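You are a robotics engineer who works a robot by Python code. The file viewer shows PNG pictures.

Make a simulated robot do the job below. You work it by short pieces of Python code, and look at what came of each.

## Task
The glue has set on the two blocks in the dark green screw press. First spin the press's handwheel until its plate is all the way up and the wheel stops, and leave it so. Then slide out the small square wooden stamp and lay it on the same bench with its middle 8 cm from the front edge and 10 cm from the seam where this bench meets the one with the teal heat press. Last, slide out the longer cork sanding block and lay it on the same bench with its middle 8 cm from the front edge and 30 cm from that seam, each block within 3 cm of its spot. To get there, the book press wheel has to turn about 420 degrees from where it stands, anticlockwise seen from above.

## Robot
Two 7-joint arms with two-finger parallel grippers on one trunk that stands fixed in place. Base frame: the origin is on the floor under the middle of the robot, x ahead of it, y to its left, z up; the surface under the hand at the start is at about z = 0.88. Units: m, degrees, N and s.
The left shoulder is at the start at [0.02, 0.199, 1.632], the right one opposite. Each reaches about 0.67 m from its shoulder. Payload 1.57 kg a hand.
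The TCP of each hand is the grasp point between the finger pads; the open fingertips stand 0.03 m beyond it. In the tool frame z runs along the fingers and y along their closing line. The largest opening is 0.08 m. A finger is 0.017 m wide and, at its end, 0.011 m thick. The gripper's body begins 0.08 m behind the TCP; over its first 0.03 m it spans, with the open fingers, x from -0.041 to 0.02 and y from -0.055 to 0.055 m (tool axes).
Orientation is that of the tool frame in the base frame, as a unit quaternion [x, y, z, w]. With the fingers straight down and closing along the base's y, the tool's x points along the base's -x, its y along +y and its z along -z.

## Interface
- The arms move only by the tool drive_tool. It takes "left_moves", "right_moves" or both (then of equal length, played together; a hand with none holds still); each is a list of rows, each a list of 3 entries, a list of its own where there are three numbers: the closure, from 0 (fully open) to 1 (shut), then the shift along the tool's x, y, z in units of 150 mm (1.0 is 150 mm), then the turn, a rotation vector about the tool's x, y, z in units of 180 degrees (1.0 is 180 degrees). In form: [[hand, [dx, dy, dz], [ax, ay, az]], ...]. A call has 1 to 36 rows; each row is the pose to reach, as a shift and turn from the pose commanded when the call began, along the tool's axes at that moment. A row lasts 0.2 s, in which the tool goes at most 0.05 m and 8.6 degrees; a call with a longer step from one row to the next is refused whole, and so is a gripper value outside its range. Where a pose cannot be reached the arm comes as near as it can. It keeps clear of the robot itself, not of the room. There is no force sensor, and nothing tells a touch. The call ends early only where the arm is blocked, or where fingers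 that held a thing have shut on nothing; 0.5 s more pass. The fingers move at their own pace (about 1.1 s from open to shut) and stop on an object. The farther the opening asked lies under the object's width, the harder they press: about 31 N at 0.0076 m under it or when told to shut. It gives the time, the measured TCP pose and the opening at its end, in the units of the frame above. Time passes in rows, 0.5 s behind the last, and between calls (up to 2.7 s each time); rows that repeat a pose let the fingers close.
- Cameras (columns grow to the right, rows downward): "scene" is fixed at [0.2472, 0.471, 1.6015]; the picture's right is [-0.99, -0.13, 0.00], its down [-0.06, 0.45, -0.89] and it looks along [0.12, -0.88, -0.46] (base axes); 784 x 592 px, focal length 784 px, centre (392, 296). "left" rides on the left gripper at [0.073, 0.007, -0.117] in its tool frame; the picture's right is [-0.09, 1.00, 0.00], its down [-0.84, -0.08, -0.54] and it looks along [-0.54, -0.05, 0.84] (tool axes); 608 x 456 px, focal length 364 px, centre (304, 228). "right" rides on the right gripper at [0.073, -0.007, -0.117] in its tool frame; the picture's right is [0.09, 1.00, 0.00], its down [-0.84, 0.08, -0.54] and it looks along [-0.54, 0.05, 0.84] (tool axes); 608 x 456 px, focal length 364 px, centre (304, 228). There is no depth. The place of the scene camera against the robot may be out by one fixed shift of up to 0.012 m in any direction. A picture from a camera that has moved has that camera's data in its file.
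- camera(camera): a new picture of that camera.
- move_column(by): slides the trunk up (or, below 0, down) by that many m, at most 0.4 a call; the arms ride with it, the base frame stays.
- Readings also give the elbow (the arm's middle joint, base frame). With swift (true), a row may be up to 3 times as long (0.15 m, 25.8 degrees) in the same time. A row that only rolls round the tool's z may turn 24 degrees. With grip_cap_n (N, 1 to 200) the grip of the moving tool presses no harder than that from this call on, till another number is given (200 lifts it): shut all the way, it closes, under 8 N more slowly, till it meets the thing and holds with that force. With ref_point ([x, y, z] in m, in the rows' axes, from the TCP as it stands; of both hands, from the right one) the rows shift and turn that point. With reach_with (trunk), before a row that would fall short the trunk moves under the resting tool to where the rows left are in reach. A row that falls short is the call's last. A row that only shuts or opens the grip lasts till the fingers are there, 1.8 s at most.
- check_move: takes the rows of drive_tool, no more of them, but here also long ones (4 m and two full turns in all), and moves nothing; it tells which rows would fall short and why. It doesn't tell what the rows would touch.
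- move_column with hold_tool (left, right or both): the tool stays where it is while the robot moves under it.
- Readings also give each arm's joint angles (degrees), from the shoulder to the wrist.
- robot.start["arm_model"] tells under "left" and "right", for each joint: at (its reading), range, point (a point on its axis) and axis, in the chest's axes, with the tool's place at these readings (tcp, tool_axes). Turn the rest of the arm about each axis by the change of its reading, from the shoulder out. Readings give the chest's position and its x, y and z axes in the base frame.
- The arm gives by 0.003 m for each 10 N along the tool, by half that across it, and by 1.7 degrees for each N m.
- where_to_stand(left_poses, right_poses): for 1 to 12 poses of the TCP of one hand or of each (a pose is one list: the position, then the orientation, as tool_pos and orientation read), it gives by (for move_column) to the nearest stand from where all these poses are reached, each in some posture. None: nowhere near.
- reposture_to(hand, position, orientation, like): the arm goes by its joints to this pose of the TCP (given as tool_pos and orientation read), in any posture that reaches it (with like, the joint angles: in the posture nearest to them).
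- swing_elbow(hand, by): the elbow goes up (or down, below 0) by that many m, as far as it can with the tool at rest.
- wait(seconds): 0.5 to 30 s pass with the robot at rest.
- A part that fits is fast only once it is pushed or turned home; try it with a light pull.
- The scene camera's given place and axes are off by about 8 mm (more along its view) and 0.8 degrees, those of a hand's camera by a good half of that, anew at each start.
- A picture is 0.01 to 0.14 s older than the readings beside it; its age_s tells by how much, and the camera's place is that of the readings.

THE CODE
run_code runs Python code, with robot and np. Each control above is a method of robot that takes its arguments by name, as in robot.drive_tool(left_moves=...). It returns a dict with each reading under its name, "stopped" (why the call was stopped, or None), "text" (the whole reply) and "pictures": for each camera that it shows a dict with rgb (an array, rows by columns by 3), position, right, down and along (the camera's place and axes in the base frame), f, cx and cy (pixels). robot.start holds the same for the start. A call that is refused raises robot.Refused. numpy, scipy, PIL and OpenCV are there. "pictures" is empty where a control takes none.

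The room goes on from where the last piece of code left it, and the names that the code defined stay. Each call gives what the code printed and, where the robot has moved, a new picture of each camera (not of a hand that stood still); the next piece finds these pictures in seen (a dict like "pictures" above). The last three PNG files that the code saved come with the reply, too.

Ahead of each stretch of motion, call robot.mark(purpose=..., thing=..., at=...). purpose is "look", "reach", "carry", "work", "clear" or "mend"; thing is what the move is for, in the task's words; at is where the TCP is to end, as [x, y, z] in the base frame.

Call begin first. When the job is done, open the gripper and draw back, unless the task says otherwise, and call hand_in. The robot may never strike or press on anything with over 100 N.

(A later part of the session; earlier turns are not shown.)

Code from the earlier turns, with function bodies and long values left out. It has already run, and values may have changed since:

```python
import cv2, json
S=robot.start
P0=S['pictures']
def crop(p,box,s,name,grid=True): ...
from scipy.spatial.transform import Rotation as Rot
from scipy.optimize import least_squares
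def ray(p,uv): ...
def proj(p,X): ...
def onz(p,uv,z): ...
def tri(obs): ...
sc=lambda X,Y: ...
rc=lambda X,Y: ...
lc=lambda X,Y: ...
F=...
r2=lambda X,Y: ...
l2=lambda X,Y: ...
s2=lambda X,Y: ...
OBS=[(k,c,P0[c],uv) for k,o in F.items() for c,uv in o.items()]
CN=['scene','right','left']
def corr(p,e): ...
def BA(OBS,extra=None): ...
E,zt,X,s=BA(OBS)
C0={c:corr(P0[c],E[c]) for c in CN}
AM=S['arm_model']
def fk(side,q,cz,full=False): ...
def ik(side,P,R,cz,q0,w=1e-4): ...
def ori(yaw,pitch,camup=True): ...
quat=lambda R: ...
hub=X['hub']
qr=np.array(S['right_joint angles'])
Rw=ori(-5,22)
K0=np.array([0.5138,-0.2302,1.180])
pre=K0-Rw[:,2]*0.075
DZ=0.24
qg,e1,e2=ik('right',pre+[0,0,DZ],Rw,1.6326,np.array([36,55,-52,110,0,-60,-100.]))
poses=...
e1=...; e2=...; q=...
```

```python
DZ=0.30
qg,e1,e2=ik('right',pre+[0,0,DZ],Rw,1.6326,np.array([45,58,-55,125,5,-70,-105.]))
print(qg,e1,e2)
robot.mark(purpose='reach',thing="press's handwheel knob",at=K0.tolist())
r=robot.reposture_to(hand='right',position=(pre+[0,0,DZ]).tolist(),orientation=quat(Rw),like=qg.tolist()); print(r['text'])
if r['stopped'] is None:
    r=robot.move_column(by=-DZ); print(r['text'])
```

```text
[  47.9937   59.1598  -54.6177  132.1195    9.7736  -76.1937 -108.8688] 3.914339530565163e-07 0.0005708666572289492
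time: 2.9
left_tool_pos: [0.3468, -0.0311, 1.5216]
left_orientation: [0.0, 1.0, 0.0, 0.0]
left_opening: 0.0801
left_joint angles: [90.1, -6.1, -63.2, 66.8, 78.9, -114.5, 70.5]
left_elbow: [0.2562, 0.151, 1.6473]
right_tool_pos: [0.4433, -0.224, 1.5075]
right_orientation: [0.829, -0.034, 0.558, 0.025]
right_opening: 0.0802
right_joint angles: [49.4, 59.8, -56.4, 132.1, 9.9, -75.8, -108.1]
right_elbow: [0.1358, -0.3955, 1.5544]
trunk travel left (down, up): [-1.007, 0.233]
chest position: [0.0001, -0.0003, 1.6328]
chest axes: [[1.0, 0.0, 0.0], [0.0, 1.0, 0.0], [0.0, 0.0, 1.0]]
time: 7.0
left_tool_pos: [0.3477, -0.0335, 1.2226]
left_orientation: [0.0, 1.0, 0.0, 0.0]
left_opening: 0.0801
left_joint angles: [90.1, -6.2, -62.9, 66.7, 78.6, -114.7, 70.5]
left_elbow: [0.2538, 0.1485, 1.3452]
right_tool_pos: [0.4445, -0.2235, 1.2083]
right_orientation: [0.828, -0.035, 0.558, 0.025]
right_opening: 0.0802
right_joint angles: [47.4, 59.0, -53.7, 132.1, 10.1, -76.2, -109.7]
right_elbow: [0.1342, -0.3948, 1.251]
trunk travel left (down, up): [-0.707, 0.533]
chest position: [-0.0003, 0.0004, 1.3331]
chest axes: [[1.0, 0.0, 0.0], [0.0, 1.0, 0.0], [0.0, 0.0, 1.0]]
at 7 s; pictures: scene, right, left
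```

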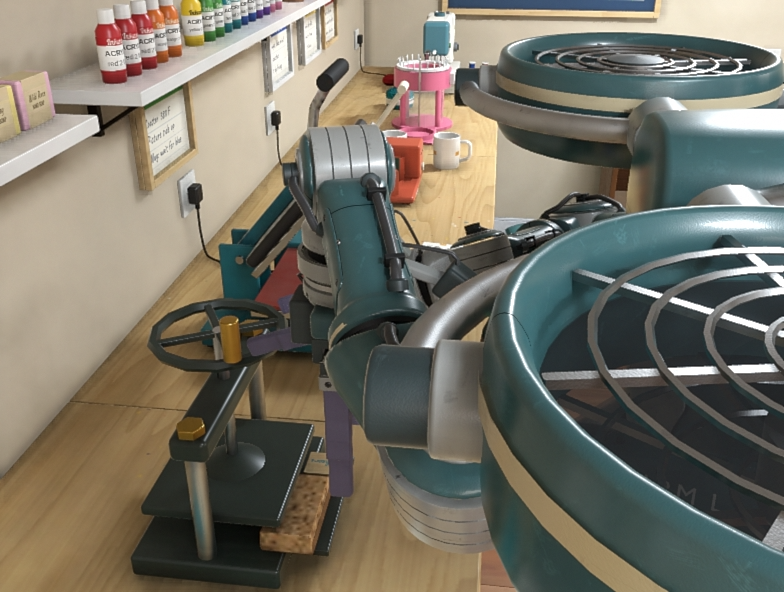

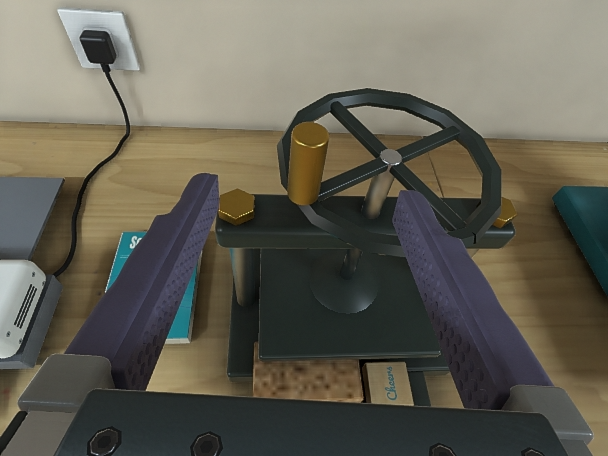

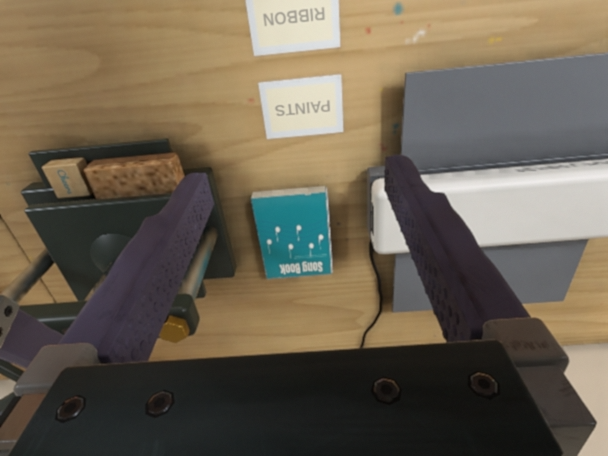

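```python
P1=dict(seen); last=r
crop(P1['right'],(200,80,530,270),4,'a.png')
crop(P1['right'],(210,290,470,420),5,'b.png')
crop(P1['left'],(0,40,360,350),4,'c.png')
for c in('right','left'):
    C=corr(P1[c],E[c]); print(c,{k:proj(C,X[k]).round(1).tolist() for k in X})
```

```text
right {'baseF+': [226.3, 376.5], 'baseF-': [453.8, 368.8], 'ckB+': [247.6, 341.7], 'ckF+': [252.4, 406.3], 'ckF-': [362.7, 401.4], 'hub': [389.9, 156.6], 'knob': [310.9, 133.8], 'nut+': [233.0, 201.8], 'plateF+': [257.1, 358.7], 'plateF-': [439.4, 353.4], 'shelf+': [262.3, 428.0], 'shelf-': [432.5, 420.0], 'stB+': [363.6, 363.5], 'stB-': [404.4, 362.4], 'stF+': [370.1, 409.0], 'stF-': [413.4, 406.9], 't_p1': [133.4, 499.3], 't_p2': [20.0, 506.0], 't_p3': [46.4, 420.7], 't_p4': [147.9, 416.3], 't_r3': [7.0, 548.4], 't_r4': [126.6, 540.0], 't_red': [545.3, 474.5], 't_red2': [445.3, 308.7], 't_red3': [151.7, 473.4], 't_red4': [-40.1, 572.7]}
left {'baseF+': [207.1, 176.0], 'baseF-': [20.1, 193.4], 'ckB+': [187.3, 208.1], 'ckF+': [169.4, 162.3], 'ckF-': [83.2, 170.0], 'hub': [29.8, 392.0], 'knob': [44.4, 419.4], 'nut+': [170.6, 336.7], 'plateF+': [172.3, 198.4], 'plateF-': [24.3, 211.8], 'shelf+': [166.1, 141.8], 'shelf-': [28.5, 155.2], 'stB+': [90.8, 196.9], 'stB-': [57.3, 199.6], 'stF+': [76.5, 164.5], 'stF-': [41.2, 167.9], 't_p1': [258.1, 83.4], 't_p2': [341.4, 75.1], 't_p3': [343.9, 132.6], 't_p4': [267.0, 140.0], 't_r3': [340.1, 47.8], 't_r4': [253.7, 56.7], 't_red': [-71.2, 116.4], 't_red2': [43.9, 235.3], 't_red3': [250.3, 101.3], 't_red4': [367.7, 31.3]}
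at 7 s; pictures: a.png, b.png, c.png
```

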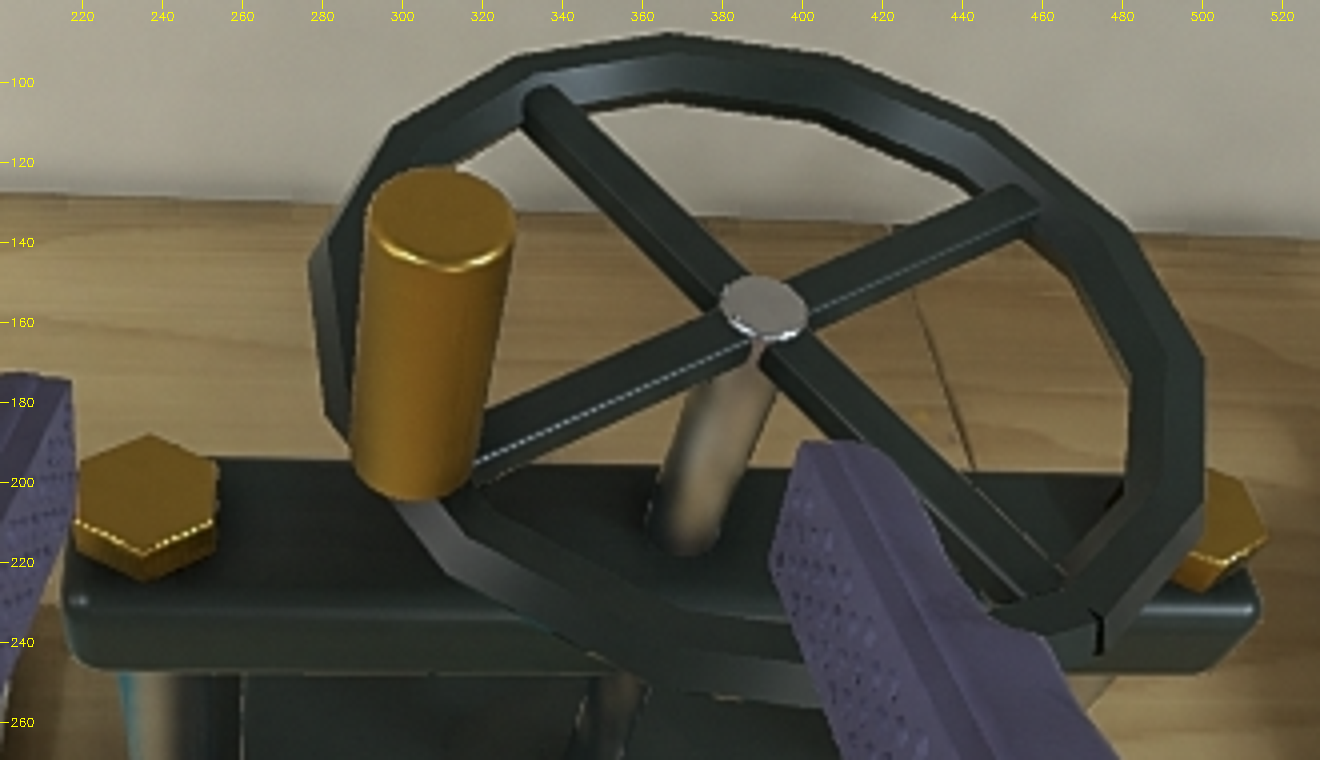

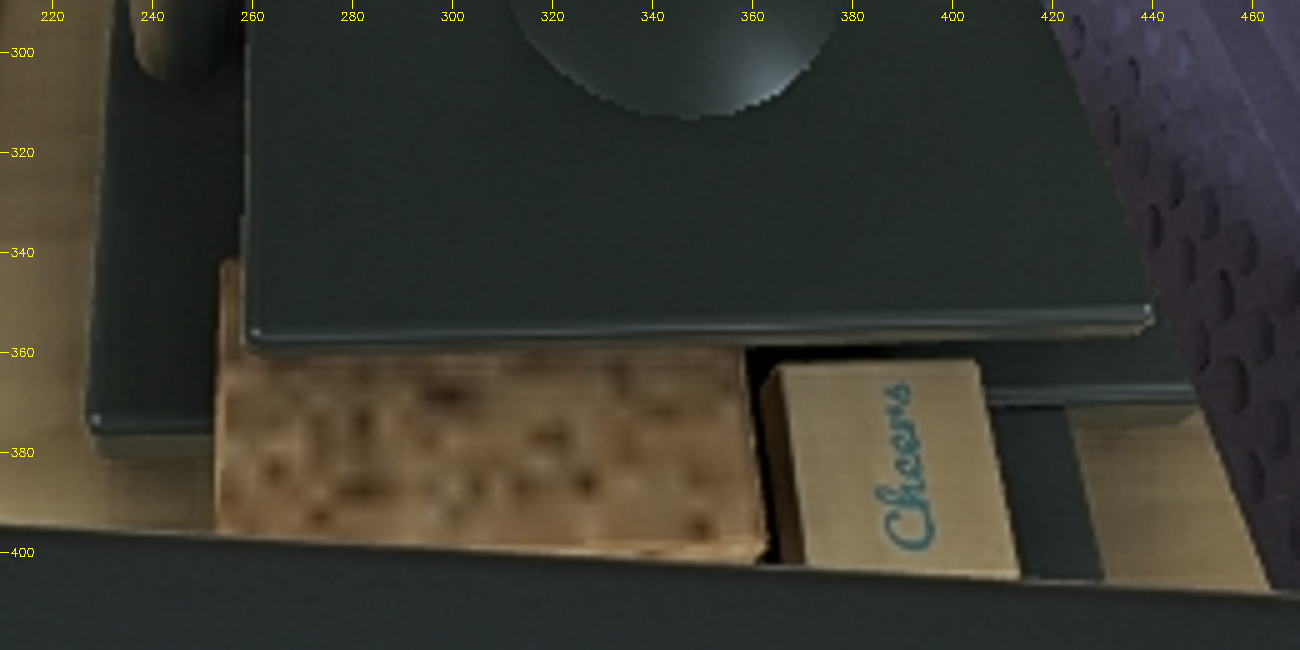

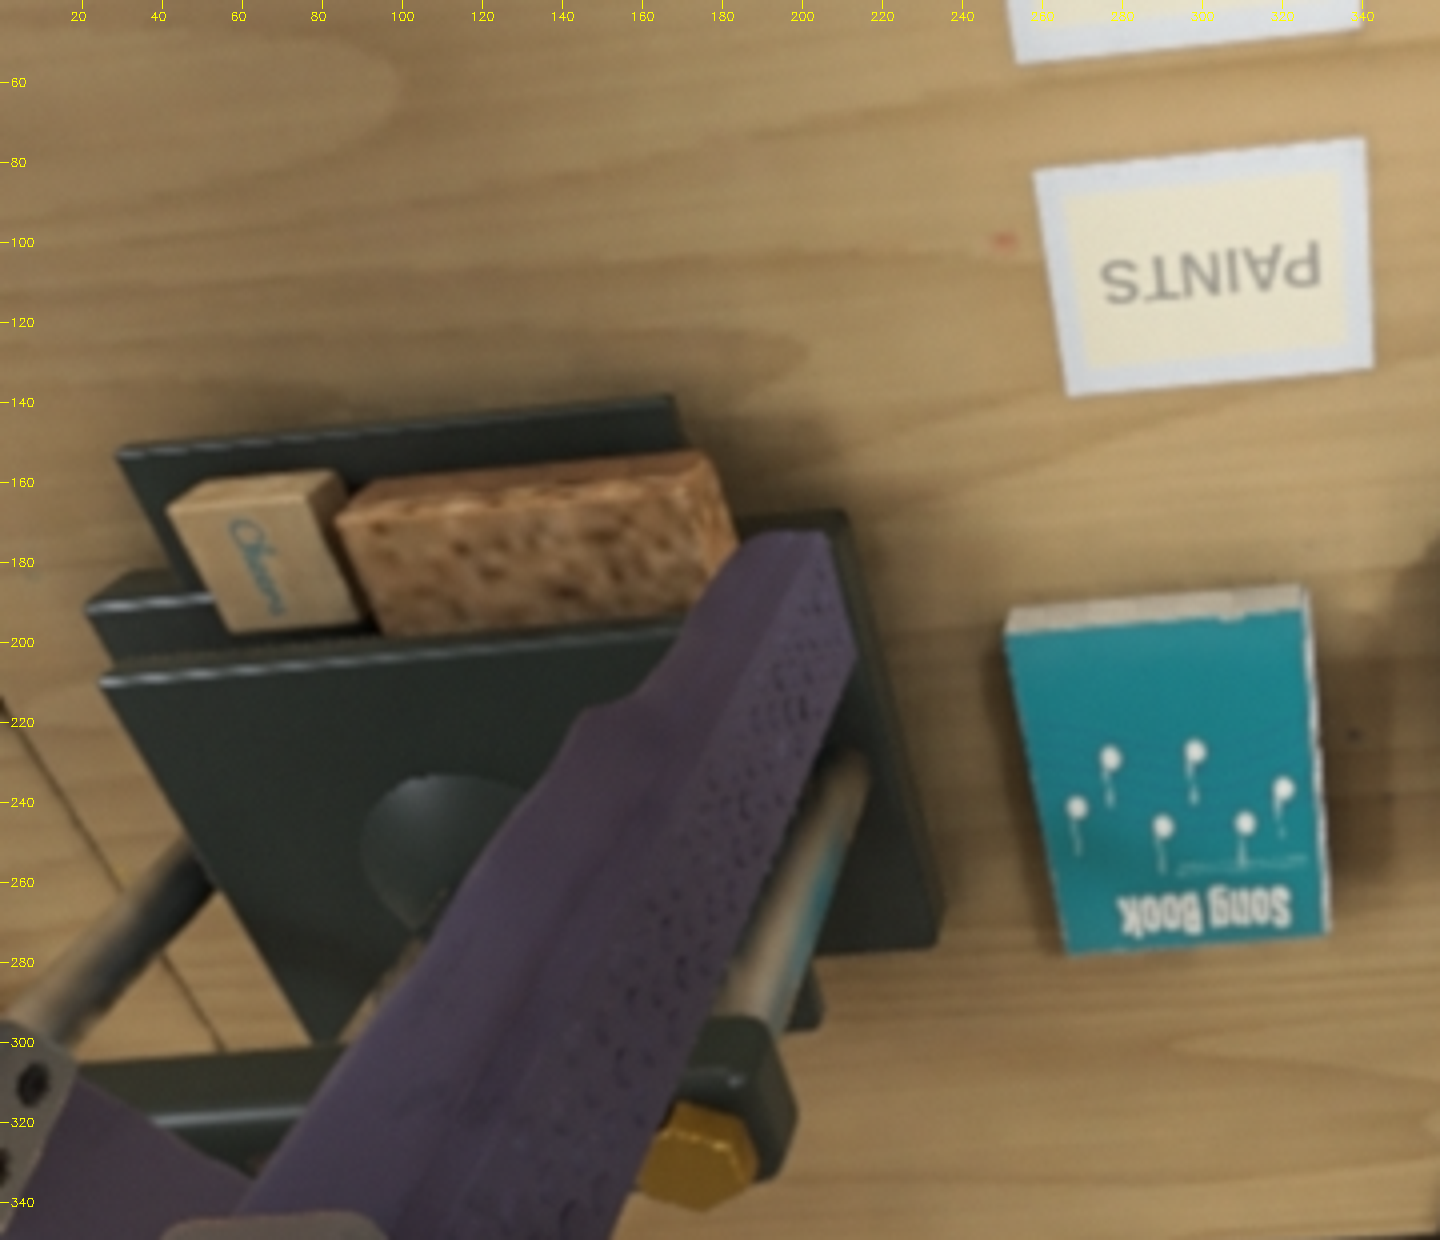

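```python
ra=lambda X,Y:np.array([200+X/4,80+Y/4]); rb=lambda X,Y:np.array([210+X/5,290+Y/5]); la=lambda X,Y:np.array([X/4,40+Y/4])
for k,uv in {'hub':ra(764,308),'knob':ra(441,218),'nut+':ra(148,494),'plateF+':rb(254,333),'plateF-':rb(1149,310),'baseF+':rb(95,421),'stB+':rb(778,365),'stB-':rb(977,360),'ckB+':rb(220,260),'ckF-':rb(765,545),'sp1':ra(538,92),'sp2':ra(1027,195),'sp3':ra(1050,583)}.items(): OBS.append((k,'right',P1['right'],uv))
for k,uv in {'plateF-':la(101,683),'baseF-':la(86,609),'shelf-':la(117,456),'shelf+':la(675,401),'stB-':la(229,633),'stB+':la(366,623),'stF-':la(167,510),'stF+':la(310,499),'ckF-':la(335,519),'ckF+':la(680,488),'nut+':la(696,1163),'t_p1':la(1032,171),'t_p2':la(1366,137),'t_p3':la(1375,367),'t_p4':la(1068,397),'t_r4':la(1016,65),'t_red3':la(1005,241)}.items(): OBS.append((k,'left',P1['left'],uv))
for k,uv in {'sp1':rc(690,1088),'sp2':rc(362,990)}.items(): OBS.append((k,'right',P0['right'],uv))
OBS=[o for o in OBS if not o[0].startswith('sp')]
E,zt,X,s=BA(OBS)
print(E,zt,s.cost)
for k in X: print(k,X[k],[ (proj(corr(o[2],E[o[1]]),X[k])-o[3]).round(1).tolist() for o in OBS if o[0]==k])
d=X['knob']-X['hub']; print(np.linalg.norm(d[:2]),np.degrees(np.arctan2(d[1],d[0])))
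C=corr(P1['right'],E['right'])
W=np.array([onz(C,ra(*uv),X['hub'][2]+0.001) for uv in [(392,127),(515,57),(672,32),(840,57),(997,121),(1130,224),(1203,357),(1203,505),(1100,618)]])
f=least_squares(lambda v:np.linalg.norm(W[:,:2]-v[:2],axis=1)-v[2],[0.55,-0.29,0.08]); print(f.x,f.fun)
```

```text
{'scene': array([ 0.    ,  0.0107, -0.001 ,  0.0138, -0.0028,  0.0001]), 'right': array([-0.0009, -0.003 , -0.0008,  0.0024, -0.0035, -0.0035]), 'left': array([ 0.0005,  0.0065, -0.0004,  0.0019,  0.0007,  0.0021])} 0.8780221995222399 46.58076982753647
baseF+ [ 0.4663 -0.168   0.9035] [[-0.4, 0.0], [0.1, 0.5], [-1.5, -0.1], [-0.1, 0.4]]
baseF- [ 0.4675 -0.4242  0.9036] [[-0.4, 0.7], [0.2, 0.0], [-0.4, -0.4], [-0.3, 0.2]]
ckB+ [ 0.4918 -0.1947  0.9366] [[0.7, 0.3], [-1.3, -0.0], [-0.3, -1.0]]
ckF+ [ 0.4311 -0.1978  0.9358] [[0.1, 0.1], [0.1, 0.8], [-3.0, 0.3], [0.2, -0.4]]
ckF- [ 0.4326 -0.306   0.9324] [[0.3, 0.1], [0.6, 0.8], [-0.4, 0.8], [0.7, 0.2], [0.6, -0.2]]
hub [ 0.5542 -0.2951  1.1462] [[1.5, -0.2], [-0.6, 0.0], [0.8, 1.4], [-0.2, 0.1]]
knob [ 0.5167 -0.2304  1.1959] [[-0.3, -0.1], [0.3, -0.2], [0.1, 0.1]]
nut+ [ 0.5541 -0.1833  1.0902] [[0.0, 1.6], [0.6, -0.3], [-0.0, 0.1], [-1.2, 1.8]]
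plateF+ [ 0.4714 -0.2023  0.9506] [[-0.1, -1.0], [-0.8, 0.2], [0.3, -0.3], [-0.5, 0.2]]
plateF- [ 0.4722 -0.3891  0.9507] [[0.0, 0.1], [-0.2, -0.3], [0.6, 0.4], [0.4, 0.1], [0.3, 0.0]]
shelf+ [ 0.4153 -0.2067  0.9048] [[-0.3, 0.2], [0.4, -0.1], [0.2, -0.8], [-1.6, 0.4]]
shelf- [ 0.4162 -0.3854  0.9048] [[-0.1, 0.1], [-0.1, -0.1], [-0.1, -0.4], [0.0, 0.2]]
stB+ [ 0.4687 -0.3132  0.9306] [[0.0, -0.2], [-0.3, -0.4], [0.2, -0.5], [-0.3, -0.5], [-0.1, -0.1]]
stB- [ 0.4687 -0.3578  0.9301] [[0.2, -0.6], [-0.1, -0.5], [0.7, -0.6], [0.3, -0.3], [0.6, 0.1]]
stF+ [ 0.426  -0.3137  0.9289] [[-0.2, 0.1], [0.3, 0.3], [-1.8, 0.4], [-0.0, -0.8]]
stF- [ 0.4261 -0.3587  0.9289] [[-0.0, -0.2], [-0.0, 0.2], [-0.2, 0.1], [0.2, -0.3]]
t_p1 [ 0.3633 -0.0869  0.8781] [[-0.4, -0.2], [0.1, 0.1], [0.2, -0.1]]
t_p2 [0.3632 0.0138 0.878 ] [[0.0, -0.1], [0.1, -0.0], [-0.1, 0.1]]
t_p3 [0.4334 0.0143 0.8781] [[-0.1, -0.2], [0.0, 0.1], [0.1, 0.0]]
t_p4 [ 0.434  -0.0865  0.8781] [[-0.4, -0.1], [0.3, -0.0], [0.1, -0.0]]
t_r3 [0.3337 0.0134 0.878 ] [[0.1, -0.2], [-0.1, 0.2]]
t_r4 [ 0.3338 -0.0871  0.8781] [[-0.3, 0.1], [0.2, -0.1], [0.0, -0.1]]
t_red [ 0.3637 -0.5073  0.8779] [[0.1, -0.7], [0.2, 0.0], [0.1, -0.1]]
t_red2 [ 0.551  -0.4486  0.878 ] [[0.1, -0.1], [-0.1, 0.1]]
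t_red3 [ 0.383  -0.0992  0.878 ] [[0.3, -0.1], [0.2, 0.0], [-0.3, 0.2]]
t_red4 [0.3199 0.045  0.878 ] [[0.1, 0.0], [-0.1, 0.1]]
0.07479205263404107 120.10630288178642
[ 0.5556 -0.2963  0.0789] [ 0.0002 -0.0002  0.0002 -0.0004  0.      0.0006 -0.0005  0.0002 -0.0002]
at 7 s; pictures: none, as the robot has not moved
```

```python
from scipy.spatial.transform import Slerp
CMD={'right':(pre.copy(),Rw.copy())}
def rows(side,wps):
    P,R=CMD[side]
    return [[float(c),(R.T@(np.array(p)-P)/0.15).tolist(),(Rot.from_matrix(R.T@r).as_rotvec()/np.pi).tolist()] for c,p,r in wps]
def brief(r,side):
    print('t',r['time'],'stopped',r['stopped'],side,r[side+'_tool_pos'],r[side+'_orientation'],'open',r[side+'_opening'],r[side+'_joint angles'],'chest',r['chest position'][2])
def drive(side,wps,**kw):
    global last
    r=robot.drive_tool(**{side+'_moves':rows(side,wps)},**kw); last=r
    CMD[side]=(np.array(wps[-1][1],float),wps[-1][2].copy())
    brief(r,side)
    print('  err mm',((np.array(r[side+'_tool_pos'])-CMD[side][0])*1000).round(1),'deg',np.degrees(Rot.from_matrix(Rot.from_quat(r[side+'_orientation']).as_matrix()@CMD[side][1].T).as_rotvec()).round(2))
    if r['stopped']: print(r['text'])
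    return r
def check(side,wps): print(robot.check_move(**{side+'_moves':rows(side,wps)})['text'])
H=np.array([0.5542,-0.2951]); RK=0.075
kp=lambda a,z=1.180:np.r_[H+RK*np.array([np.cos(np.radians(a)),np.sin(np.radians(a))]),z]
check('right',[(0,kp(a),Rw) for a in range(120,546,15)])
Rm=Rot.from_quat(last['right_orientation']).as_matrix()
for C in (P1['right'],corr(P1['right'],E['right'])):
    print([proj(C,np.array(last['right_tool_pos'])+Rm@[x,y,0.03]).round(1).tolist() for y in(-0.04,0.04) for x in(0.0085,-0.0085)])
```

```text
every row is in reach
[[212.3, 165.5], [214.0, 200.1], [394.5, 181.1], [386.3, 214.0]]
[[216.4, 173.4], [217.8, 207.3], [397.6, 189.2], [389.2, 221.6]]
at 7 s; pictures: scene
```

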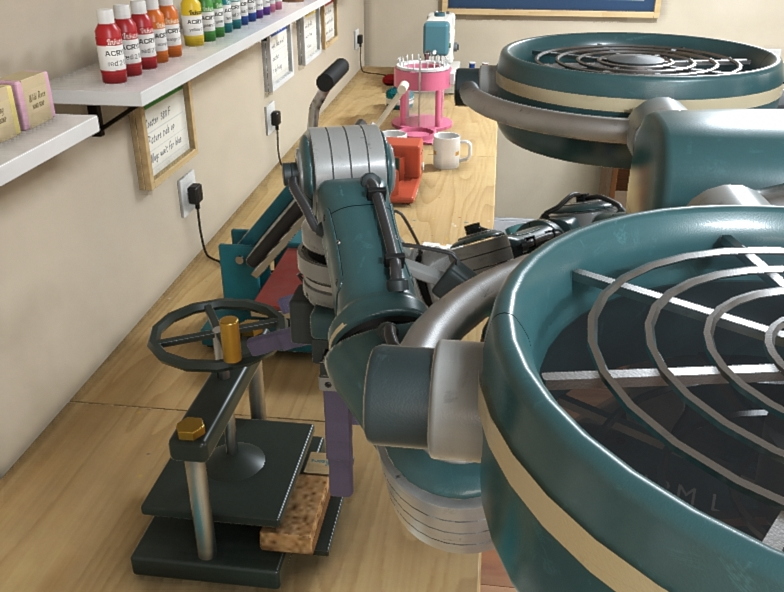

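```python
K0=kp(120,1.179)
robot.mark(purpose='reach',thing="press's handwheel knob",at=K0.tolist())
w=[(c,pre+(K0-pre)*t,Rw) for c,t in((0.1,0.25),(0.2,0.55),(0.3,0.82),(0.4,1.0),(1.0,1.0))]
r=drive('right',w,grip_cap_n=14)
```

```text
t 10.8 stopped None right [0.5174, -0.2313, 1.178] [0.828, -0.037, 0.559, 0.024] open 0.0198 [50.3, 49.0, -56.2, 108.1, 7.7, -61.8, -113.9] chest 1.3331
  err mm [ 0.7 -1.2 -1. ] deg [ 0.09 -0.05 -0.05]
at 11 s; pictures: scene, right
```

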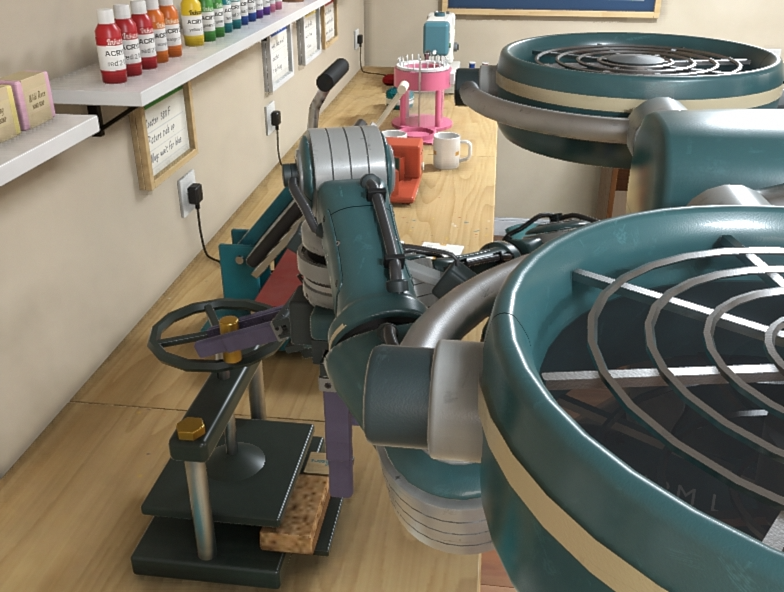

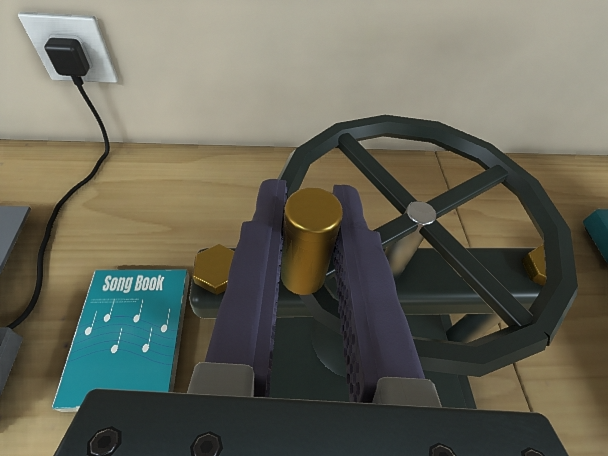

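```python
P2=dict(seen)
robot.mark(purpose='work',thing="press's handwheel",at=kp(240,1.180).tolist())
w=[(1,kp(a,1.179+0.001*(a-120)/120),Rw) for a in [124]+list(range(130,241,10))]
r=drive('right',w)
```

```text
t 14.0 stopped None right [0.5156, -0.3576, 1.179] [0.828, -0.034, 0.559, 0.022] open 0.0196 [48.6, 68.1, -54.5, 97.4, 22.7, -35.2, -120.9] chest 1.333
  err mm [-1.1  2.5 -1. ] deg [ 0.09 -0.05  0.36]
at 14 s; pictures: scene, right
```

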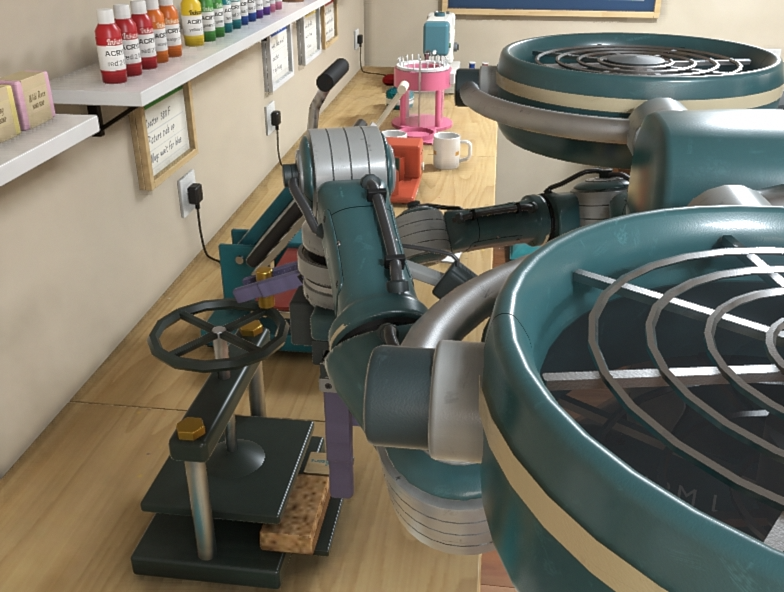

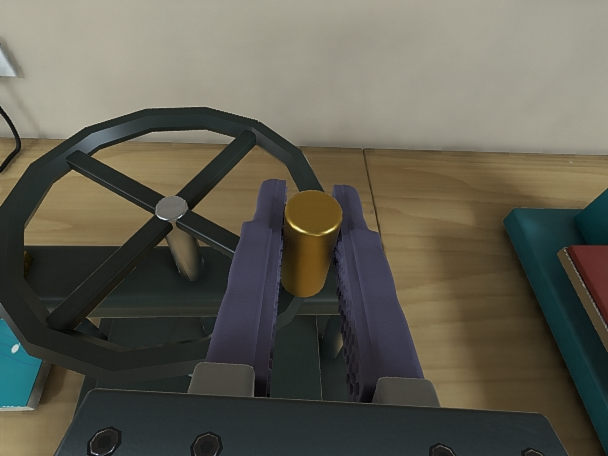

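```python
P3=dict(seen)
def shift(a,b,box):
    x0,y0,x1,y1=box
    g=lambda p:cv2.GaussianBlur(cv2.cvtColor(p['rgb'].astype(np.uint8),cv2.COLOR_RGB2GRAY).astype(np.float32),(0,0),0.8)
    M=np.float32([[1,0,x0],[0,1,y0]])
    cc,M=cv2.findTransformECC(g(a)[y0:y1,x0:x1],g(b),M,cv2.MOTION_TRANSLATION)
    return M[:,2]-[x0,y0],cc
print('plate corner',shift(P1['scene'],P3['scene'],(136,490,152,516)))
print('px per mm',proj(corr(P1['scene'],E['scene']),[0.63,-0.2,0.951])-proj(corr(P1['scene'],E['scene']),[0.63,-0.2,0.950]))
for P,h,k in((P2,(421.5,212),(313,208)),(P3,(171.5,207.5),(313,211.5))):
    C=corr(P['right'],E['right']); hh=onz(C,h,X['hub'][2]); kk=onz(C,k,X['knob'][2]); d=kk-hh
    print(hh,kk,np.linalg.norm(d[:2]),np.degrees(np.arctan2(d[1],d[0])))
print(tri([(corr(P2['right'],E['right']),np.array((421.5,212))),(corr(P3['right'],E['right']),np.array((171.5,207.5)))]))
crop(P1['scene'],(120,250,360,592),3,'a.png');crop(P3['scene'],(120,250,360,592),3,'b.png')
```

```text
plate corner (array([-0.483 , -3.2148]), 0.9896001765147722)
px per mm [-0.1179 -0.6509]
[ 0.5545 -0.2956  1.1462] [ 0.5167 -0.2304  1.1959] 0.07538544316352953 120.12024503742754
[ 0.5535 -0.2943  1.1462] [ 0.5141 -0.3579  1.1959] 0.07484301464152185 -121.77594336875663
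(array([ 0.5529, -0.2947,  1.1476]), [array([-0.0052,  0.6779]), array([ 0.0135, -0.739 ])])
at 14 s; pictures: a.png, b.png
```

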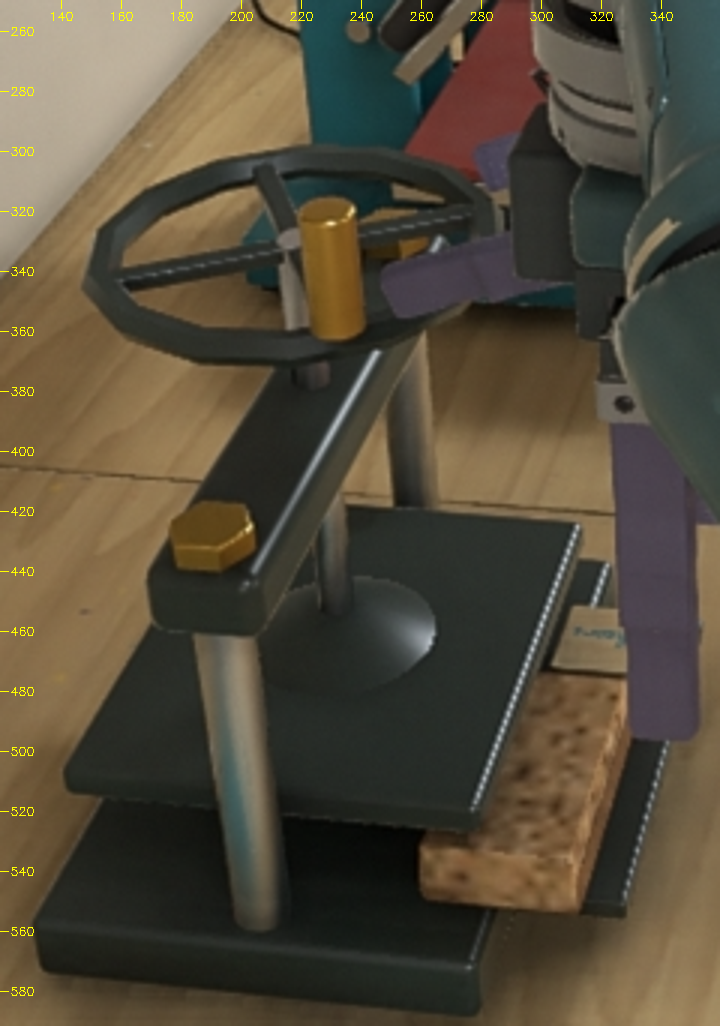

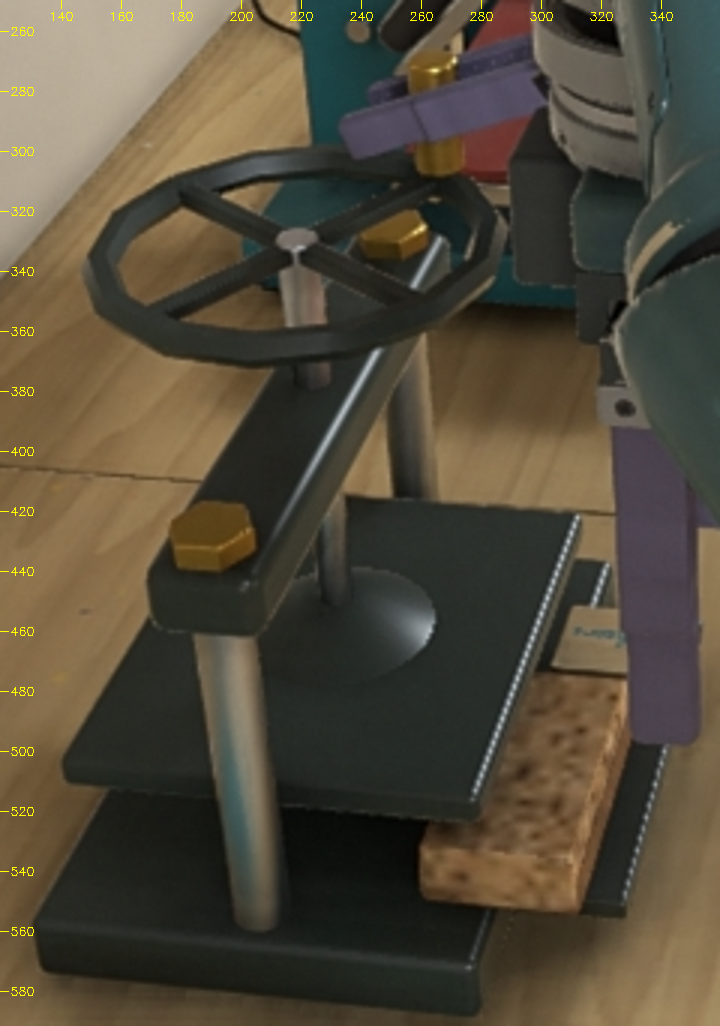

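```python
H=np.array([0.5540,-0.2948])
robot.mark(purpose='work',thing="press's handwheel",at=kp(540,1.180).tolist())
w=[(1,kp(a,1.180),Rw) for a in [245]+list(range(254,507,12))+[515,522,527,530]]
print(len(w))
r=drive('right',w)
```

```text
27
t 19.8 stopped None right [0.4756, -0.2778, 1.18] [0.829, -0.034, 0.558, 0.022] open 0.0196 [45.3, 65.7, -55.0, 118.8, 10.5, -56.1, -108.7] chest 1.3335
  err mm [-4.5  4.   0. ] deg [0.09 0.11 0.36]
at 20 s; pictures: scene, right
```

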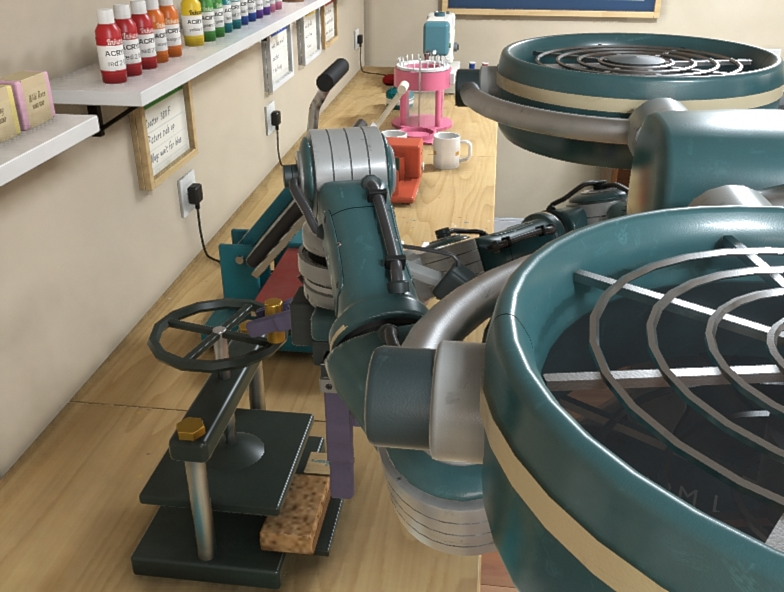

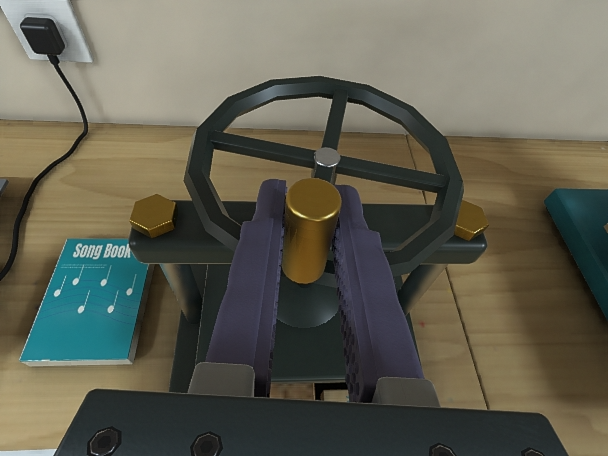

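```python
P4=dict(seen)
rr=robot.camera(camera='right'); print(rr['text'])
def knobpx(p):
    a=p['rgb'].astype(np.uint8); h=cv2.cvtColor(a,cv2.COLOR_RGB2HSV)
    m=((h[...,0]>14)&(h[...,0]<26)&(h[...,1]>160)).astype(np.uint8); m[:,:270]=0; m[:,360:]=0; m[320:]=0
    n,l,st,_=cv2.connectedComponentsWithStats(m); i=1+np.argmax(st[1:,4]); x,y,w_,h_,_=st[i]
    return np.array([x+w_/2,y+20.5])
def wang(p):
    C=corr(p,E['right']); k=knobpx(p); kk=onz(C,k,X['knob'][2]); d=kk[:2]-H
    return k,kk,np.linalg.norm(d),np.degrees(np.arctan2(d[1],d[0]))%360
for P in(P2,P3,P4,rr['pictures']): print(wang(P['right']))
C=corr(P4['right'],E['right']); print(onz(C,(327,157),X['hub'][2])); d=onz(C,(444,181),1.146)-onz(C,(212,137),1.146); print(np.degrees(np.arctan2(d[1],d[0]))+270)
print('plate corner',shift(P3['scene'],P4['scene'],(132,484,156,516)))
```

```text
taken
(array([313.5, 208.5]), array([ 0.5164, -0.2306,  1.1959]), np.float64(0.07441874285789957), np.float64(120.30892705126703))
(array([313. , 211.5]), array([ 0.5141, -0.3579,  1.1959]), np.float64(0.07467899436734224), np.float64(237.73440729511435))
(array([313.5, 199.5]), array([ 0.4795, -0.2772,  1.1959]), np.float64(0.07655757975616112), np.float64(166.74078277906762))
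(array([313.5, 199.5]), array([ 0.4795, -0.2772,  1.1959]), np.float64(0.07655757975616112), np.float64(166.74078277906762))
[ 0.5528 -0.2944  1.1462]
167.39138728713615
plate corner (array([-0.8786, -8.3873]), 0.974726923948305)
at 20 s; pictures: none, as the robot has not moved
```

```python
RK=0.077
w=[(1,kp(a,1.180),Rw) for a in (533,536,539,541,543)]
r=drive('right',w)
print(wang(robot.camera(camera='right')['pictures']['right']))
```

```text
t 20.9 stopped None right [0.4755, -0.2938, 1.1795] [0.828, -0.034, 0.559, 0.022] open 0.0197 [44.4, 68.9, -54.5, 117.6, 11.2, -52.0, -108.2] chest 1.3335
  err mm [-1.6  5.  -0.5] deg [ 0.09 -0.05  0.36]
(array([312. , 229.5]), array([ 0.468 , -0.2941,  1.1959]), np.float64(0.08597330349277374), np.float64(179.553657713094))
at 21 s; pictures: scene, right
```

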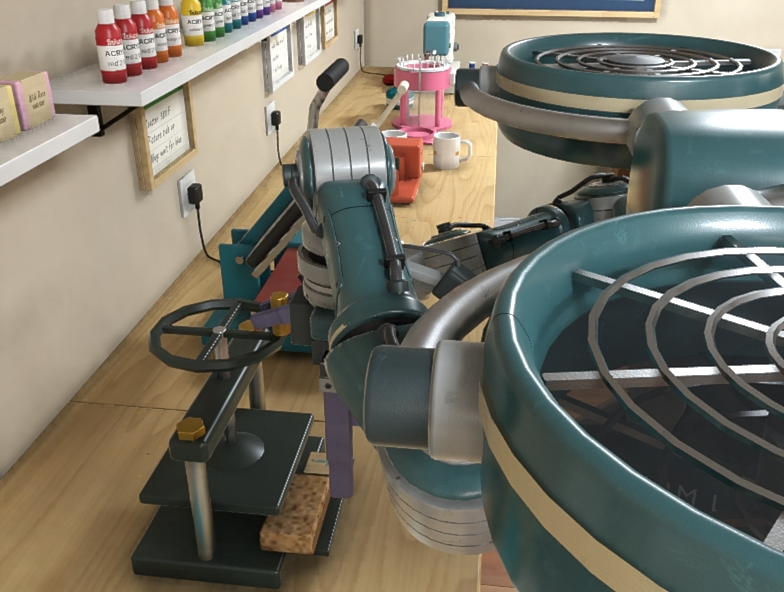

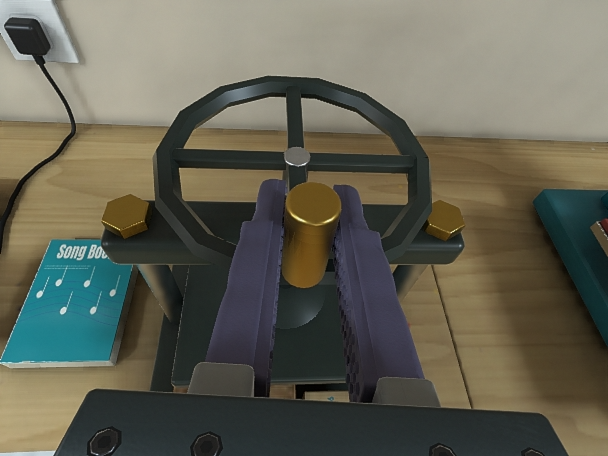

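```python
P5=dict(seen)
w=[(1,kp(a,1.180),Rw) for a in (544.5,546)]
r=drive('right',w)
p=robot.camera(camera='right')['pictures']['right']
print(wang(p))
crop(P5['right'],(130,60,470,300),3,'a.png');crop(p,(130,60,470,300),3,'b.png')
```

```text
t 21.6 stopped None right [0.4755, -0.2938, 1.1795] [0.829, -0.033, 0.559, 0.02] open 0.0197 [44.3, 69.3, -54.4, 117.5, 11.6, -51.3, -108.3] chest 1.3319
  err mm [-1.9  9.  -0.5] deg [0.21 0.01 0.58]
(array([313. , 203.5]), array([ 0.4771, -0.2946,  1.1959]), np.float64(0.0769464344972409), np.float64(179.83671793408973))
at 22 s; pictures: scene, a.png, b.png
```

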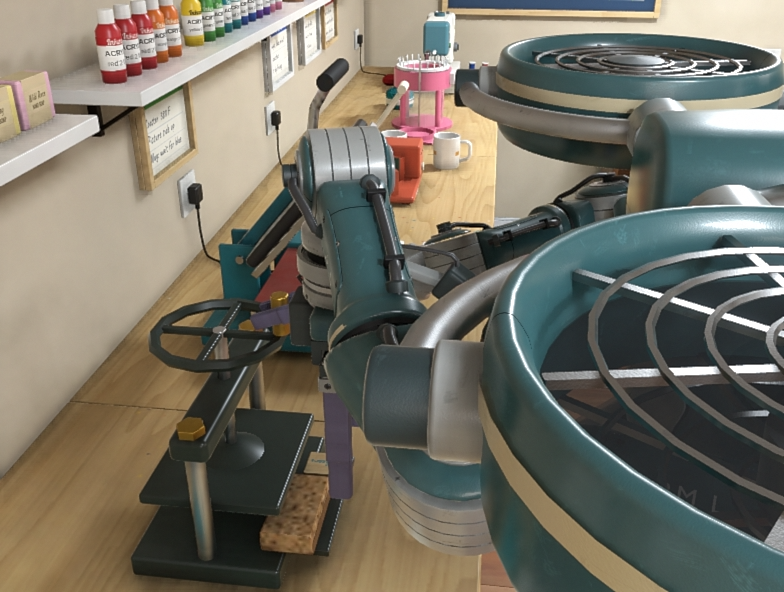

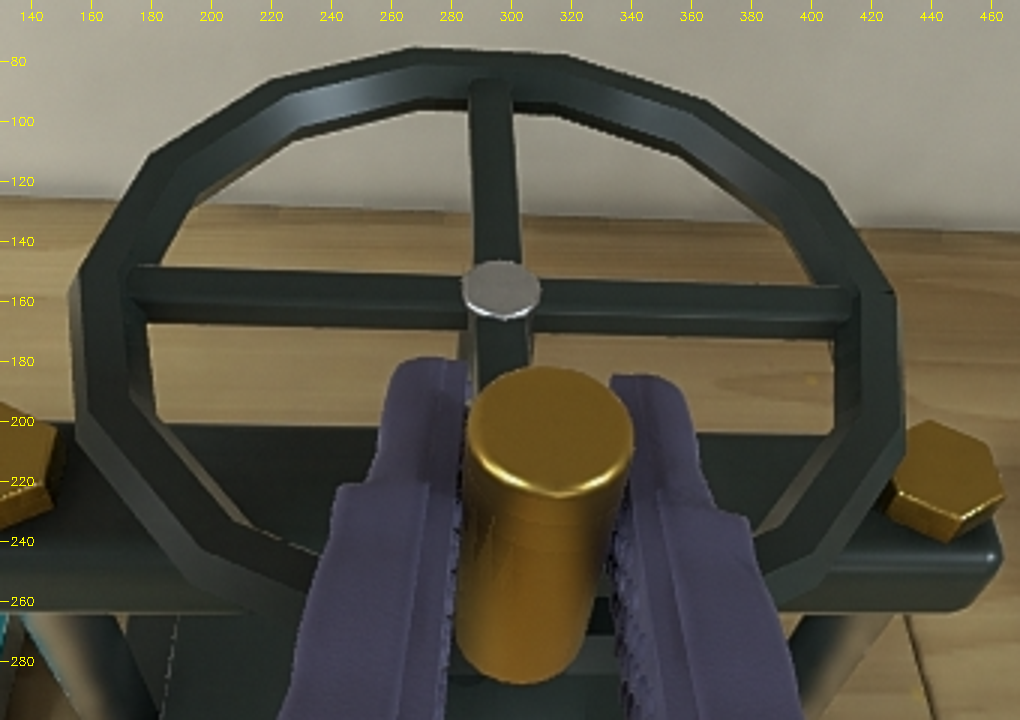

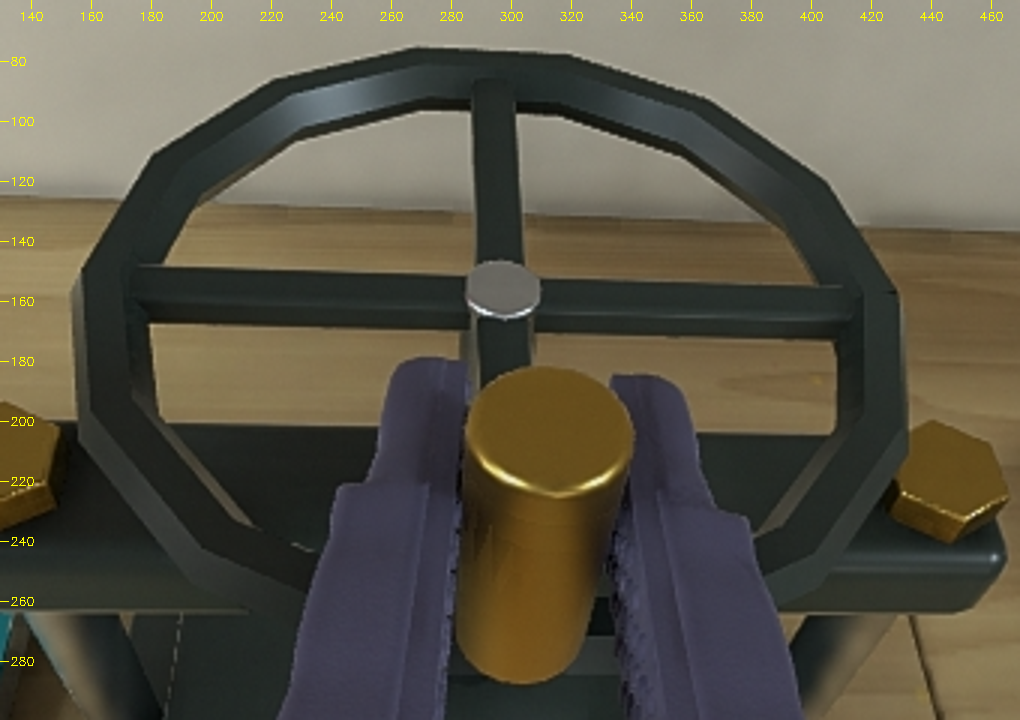

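```python
from scipy.interpolate import PchipInterpolator
def path(side,keys,step=0.03,ang=7.0,c0=None):
    # keys: (closure,P,R); smooth rows through them, eased at both ends
    P,R=CMD[side]; Ps=np.array([P]+[k[1] for k in keys]); Rs=Rot.from_matrix([R]+[k[2] for k in keys]); cs=[keys[0][0] if c0 is None else c0]+[k[0] for k in keys]
    d=np.maximum(np.linalg.norm(np.diff(Ps,axis=0),axis=1)/step,np.degrees((Rs[:-1].inv()*Rs[1:]).magnitude())/ang)
    u=np.r_[0,np.cumsum(np.maximum(d,1e-3))]; n=int(np.ceil(u[-1]))+1
    v=np.ones(n); v[0]=v[-1]=0.5; t=np.minimum(np.cumsum(v)/v.sum()*u[-1],u[-1])
    fp=PchipInterpolator(u,Ps); fr=Slerp(u,Rs)
    return [(float(np.interp(x,u,cs)),fp(x),fr(x).as_matrix()) for x in t]
def sim(side,wps,cz=None,q=None,ev=1):
    q=np.array(last[side+'_joint angles']) if q is None else q; cz=cz or last['chest position'][2]
    for i,(c,p,R) in enumerate(wps):
        q,e1,e2=ik(side,p,R,cz,q)
        if i%ev==0 or i==len(wps)-1: print(p,q.round(0),round(e1,4),round(e2,1),'elb',fk(side,q,cz,True)[2][3])
    return q
TIP=np.array([-0.0085,0,0.03])
for pit in (35,50):
    Rs_=ori(0,pit); print(pit)
    w=path('right',[(0.5,np.array([0.415,-0.292,1.185]),Rw),(0.7,np.array([0.385,-0.32,1.07]),ori(-2,(22+pit)/2)),(0.83,np.array([0.43,-0.336,0.952])-Rs_@TIP,Rs_),(0.83,np.array([0.43,-0.352,0.91])-Rs_@TIP,Rs_),(0.83,np.array([0.314,-0.399,0.885])-Rs_@TIP,Rs_)])
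    sim('right',w,ev=2); check('right',w)
```

```text
35
[ 0.4598 -0.2988  1.1827] [  43.   73.  -54.  122.   10.  -53. -105.] 0.0 0.0 elb [ 0.0931 -0.421   1.2751]
[ 0.4118 -0.2922  1.1841] [ 38.  82. -55. 136.   6. -57. -96.] 0.0 0.0 elb [ 0.0649 -0.433   1.2988]
[ 0.3926 -0.3043  1.1374] [ 31.  86. -60. 133.  -4. -50. -88.] 0.0 0.0 elb [ 0.0517 -0.4359  1.3049]
[ 0.385  -0.32    1.0701] [ 24.  82. -64. 122. -18. -42. -79.] 0.0 0.0 elb [ 0.053  -0.4328  1.2861]
[ 0.4006 -0.3285  1.0156] [ 25.  74. -66. 107. -18. -33. -81.] 0.0 0.0 elb [ 0.0674 -0.4217  1.2543]
[ 0.4103 -0.3407  0.9595] [ 23.  64. -65.  90. -24. -24. -78.] 0.0 0.0 elb [ 0.0787 -0.4043  1.2211]
[ 0.4037 -0.362   0.925 ] [ 14.  58. -54.  77. -40. -15. -69.] 0.0 0.0 elb [ 0.069  -0.3901  1.1943]
[ 0.3546 -0.383   0.9123] [ -9.  56. -30.  80. -62.  -9. -58.] 0.0 0.0 elb [ 0.0201 -0.389   1.1844]
[ 0.2943 -0.399   0.9092] [-22.  64. -32.  84. -89. -20. -25.] 0.0 0.0 elb [-0.0032 -0.4068  1.213 ]
every row is in reach
50
[ 0.4599 -0.2988  1.1827] [  43.   73.  -54.  122.   10.  -53. -105.] 0.0 0.0 elb [ 0.0931 -0.421   1.275 ]
[ 0.4119 -0.2922  1.1842] [ 38.  82. -55. 135.   7. -57. -97.] 0.0 0.0 elb [ 0.0652 -0.4329  1.2989]
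[ 0.3927 -0.3041  1.1378] [ 34.  86. -58. 133.   6. -50. -95.] 0.0 0.0 elb [ 0.0532 -0.4359  1.307 ]
[ 0.385  -0.3198  1.0709] [ 29.  83. -63. 123.   3. -41. -94.] 0.0 0.0 elb [ 0.0557 -0.4336  1.2925]
[ 0.4049 -0.3286  1.0181] [  35.   74.  -67.  107.   19.  -36. -112.] 0.0 0.0 elb [ 0.0801 -0.4218  1.2642]
[ 0.4172 -0.341   0.9631] [  39.   65.  -73.   90.   31.  -29. -125.] 0.0 0.0 elb [ 0.1042 -0.405   1.2406]
[ 0.4104 -0.3622  0.9291] [  36.   62.  -74.   79.   30.  -20. -126.] 0.0 0.0 elb [ 0.1045 -0.3985  1.2274]
[ 0.3613 -0.3831  0.9165] [  20.   68.  -64.   85.   16.  -16. -115.] 0.0 0.0 elb [ 0.0685 -0.412   1.2312]
[ 0.3012 -0.399   0.9134] [-11.  73. -38.  92.  -5. -13. -99.] 0.0 0.0 elb [ 0.0229 -0.4223  1.2426]
every row is in reach
at 22 s; pictures: scene
```

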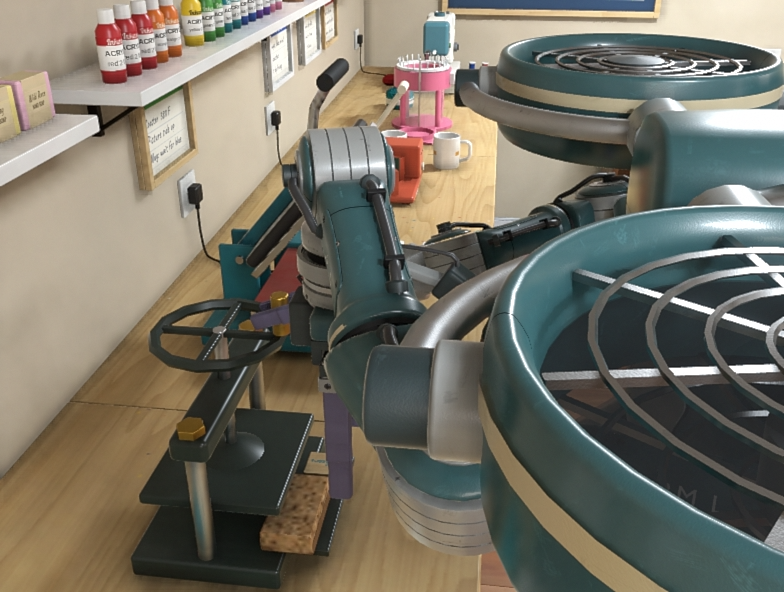

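```python
Rs_=ori(0,50)
back=np.array([0.412,-0.291,1.185])
robot.mark(purpose='clear',thing="press's handwheel",at=back.tolist())
p_=kp(542,1.180)
r=drive('right',[(1,p_,Rw),(0.45,p_,Rw)])
if r['stopped'] is None and r['right_opening']>0.035:
    hov=np.array([0.442,-0.336,0.950])-Rs_@TIP
    robot.mark(purpose='reach',thing='small square wooden stamp',at=hov.tolist())
    w=path('right',[(0.45,back,Rw),(0.83,np.array([0.385,-0.32,1.07]),ori(-2,37)),(0.83,hov,Rs_)])
    r=drive('right',w)
```

```text
t 22.6 stopped None right [0.4766, -0.2983, 1.1788] [0.828, -0.038, 0.559, 0.023] open 0.0439 [44.4, 69.0, -54.4, 117.0, 11.6, -51.4, -108.2] chest 1.3325
  err mm [-0.4 -0.8 -1.2] deg [ 0.25 -0.06 -0.09]
t 25.3 stopped None right [0.4278, -0.3351, 0.979] [0.94, 0.0, 0.342, -0.001] open 0.0159 [40.1, 64.2, -69.6, 90.3, 35.8, -32.5, -130.4] chest 1.3326
  err mm [-1.4  0.9  0.6] deg [0.11 0.01 0.04]
at 25 s; pictures: scene, right
```

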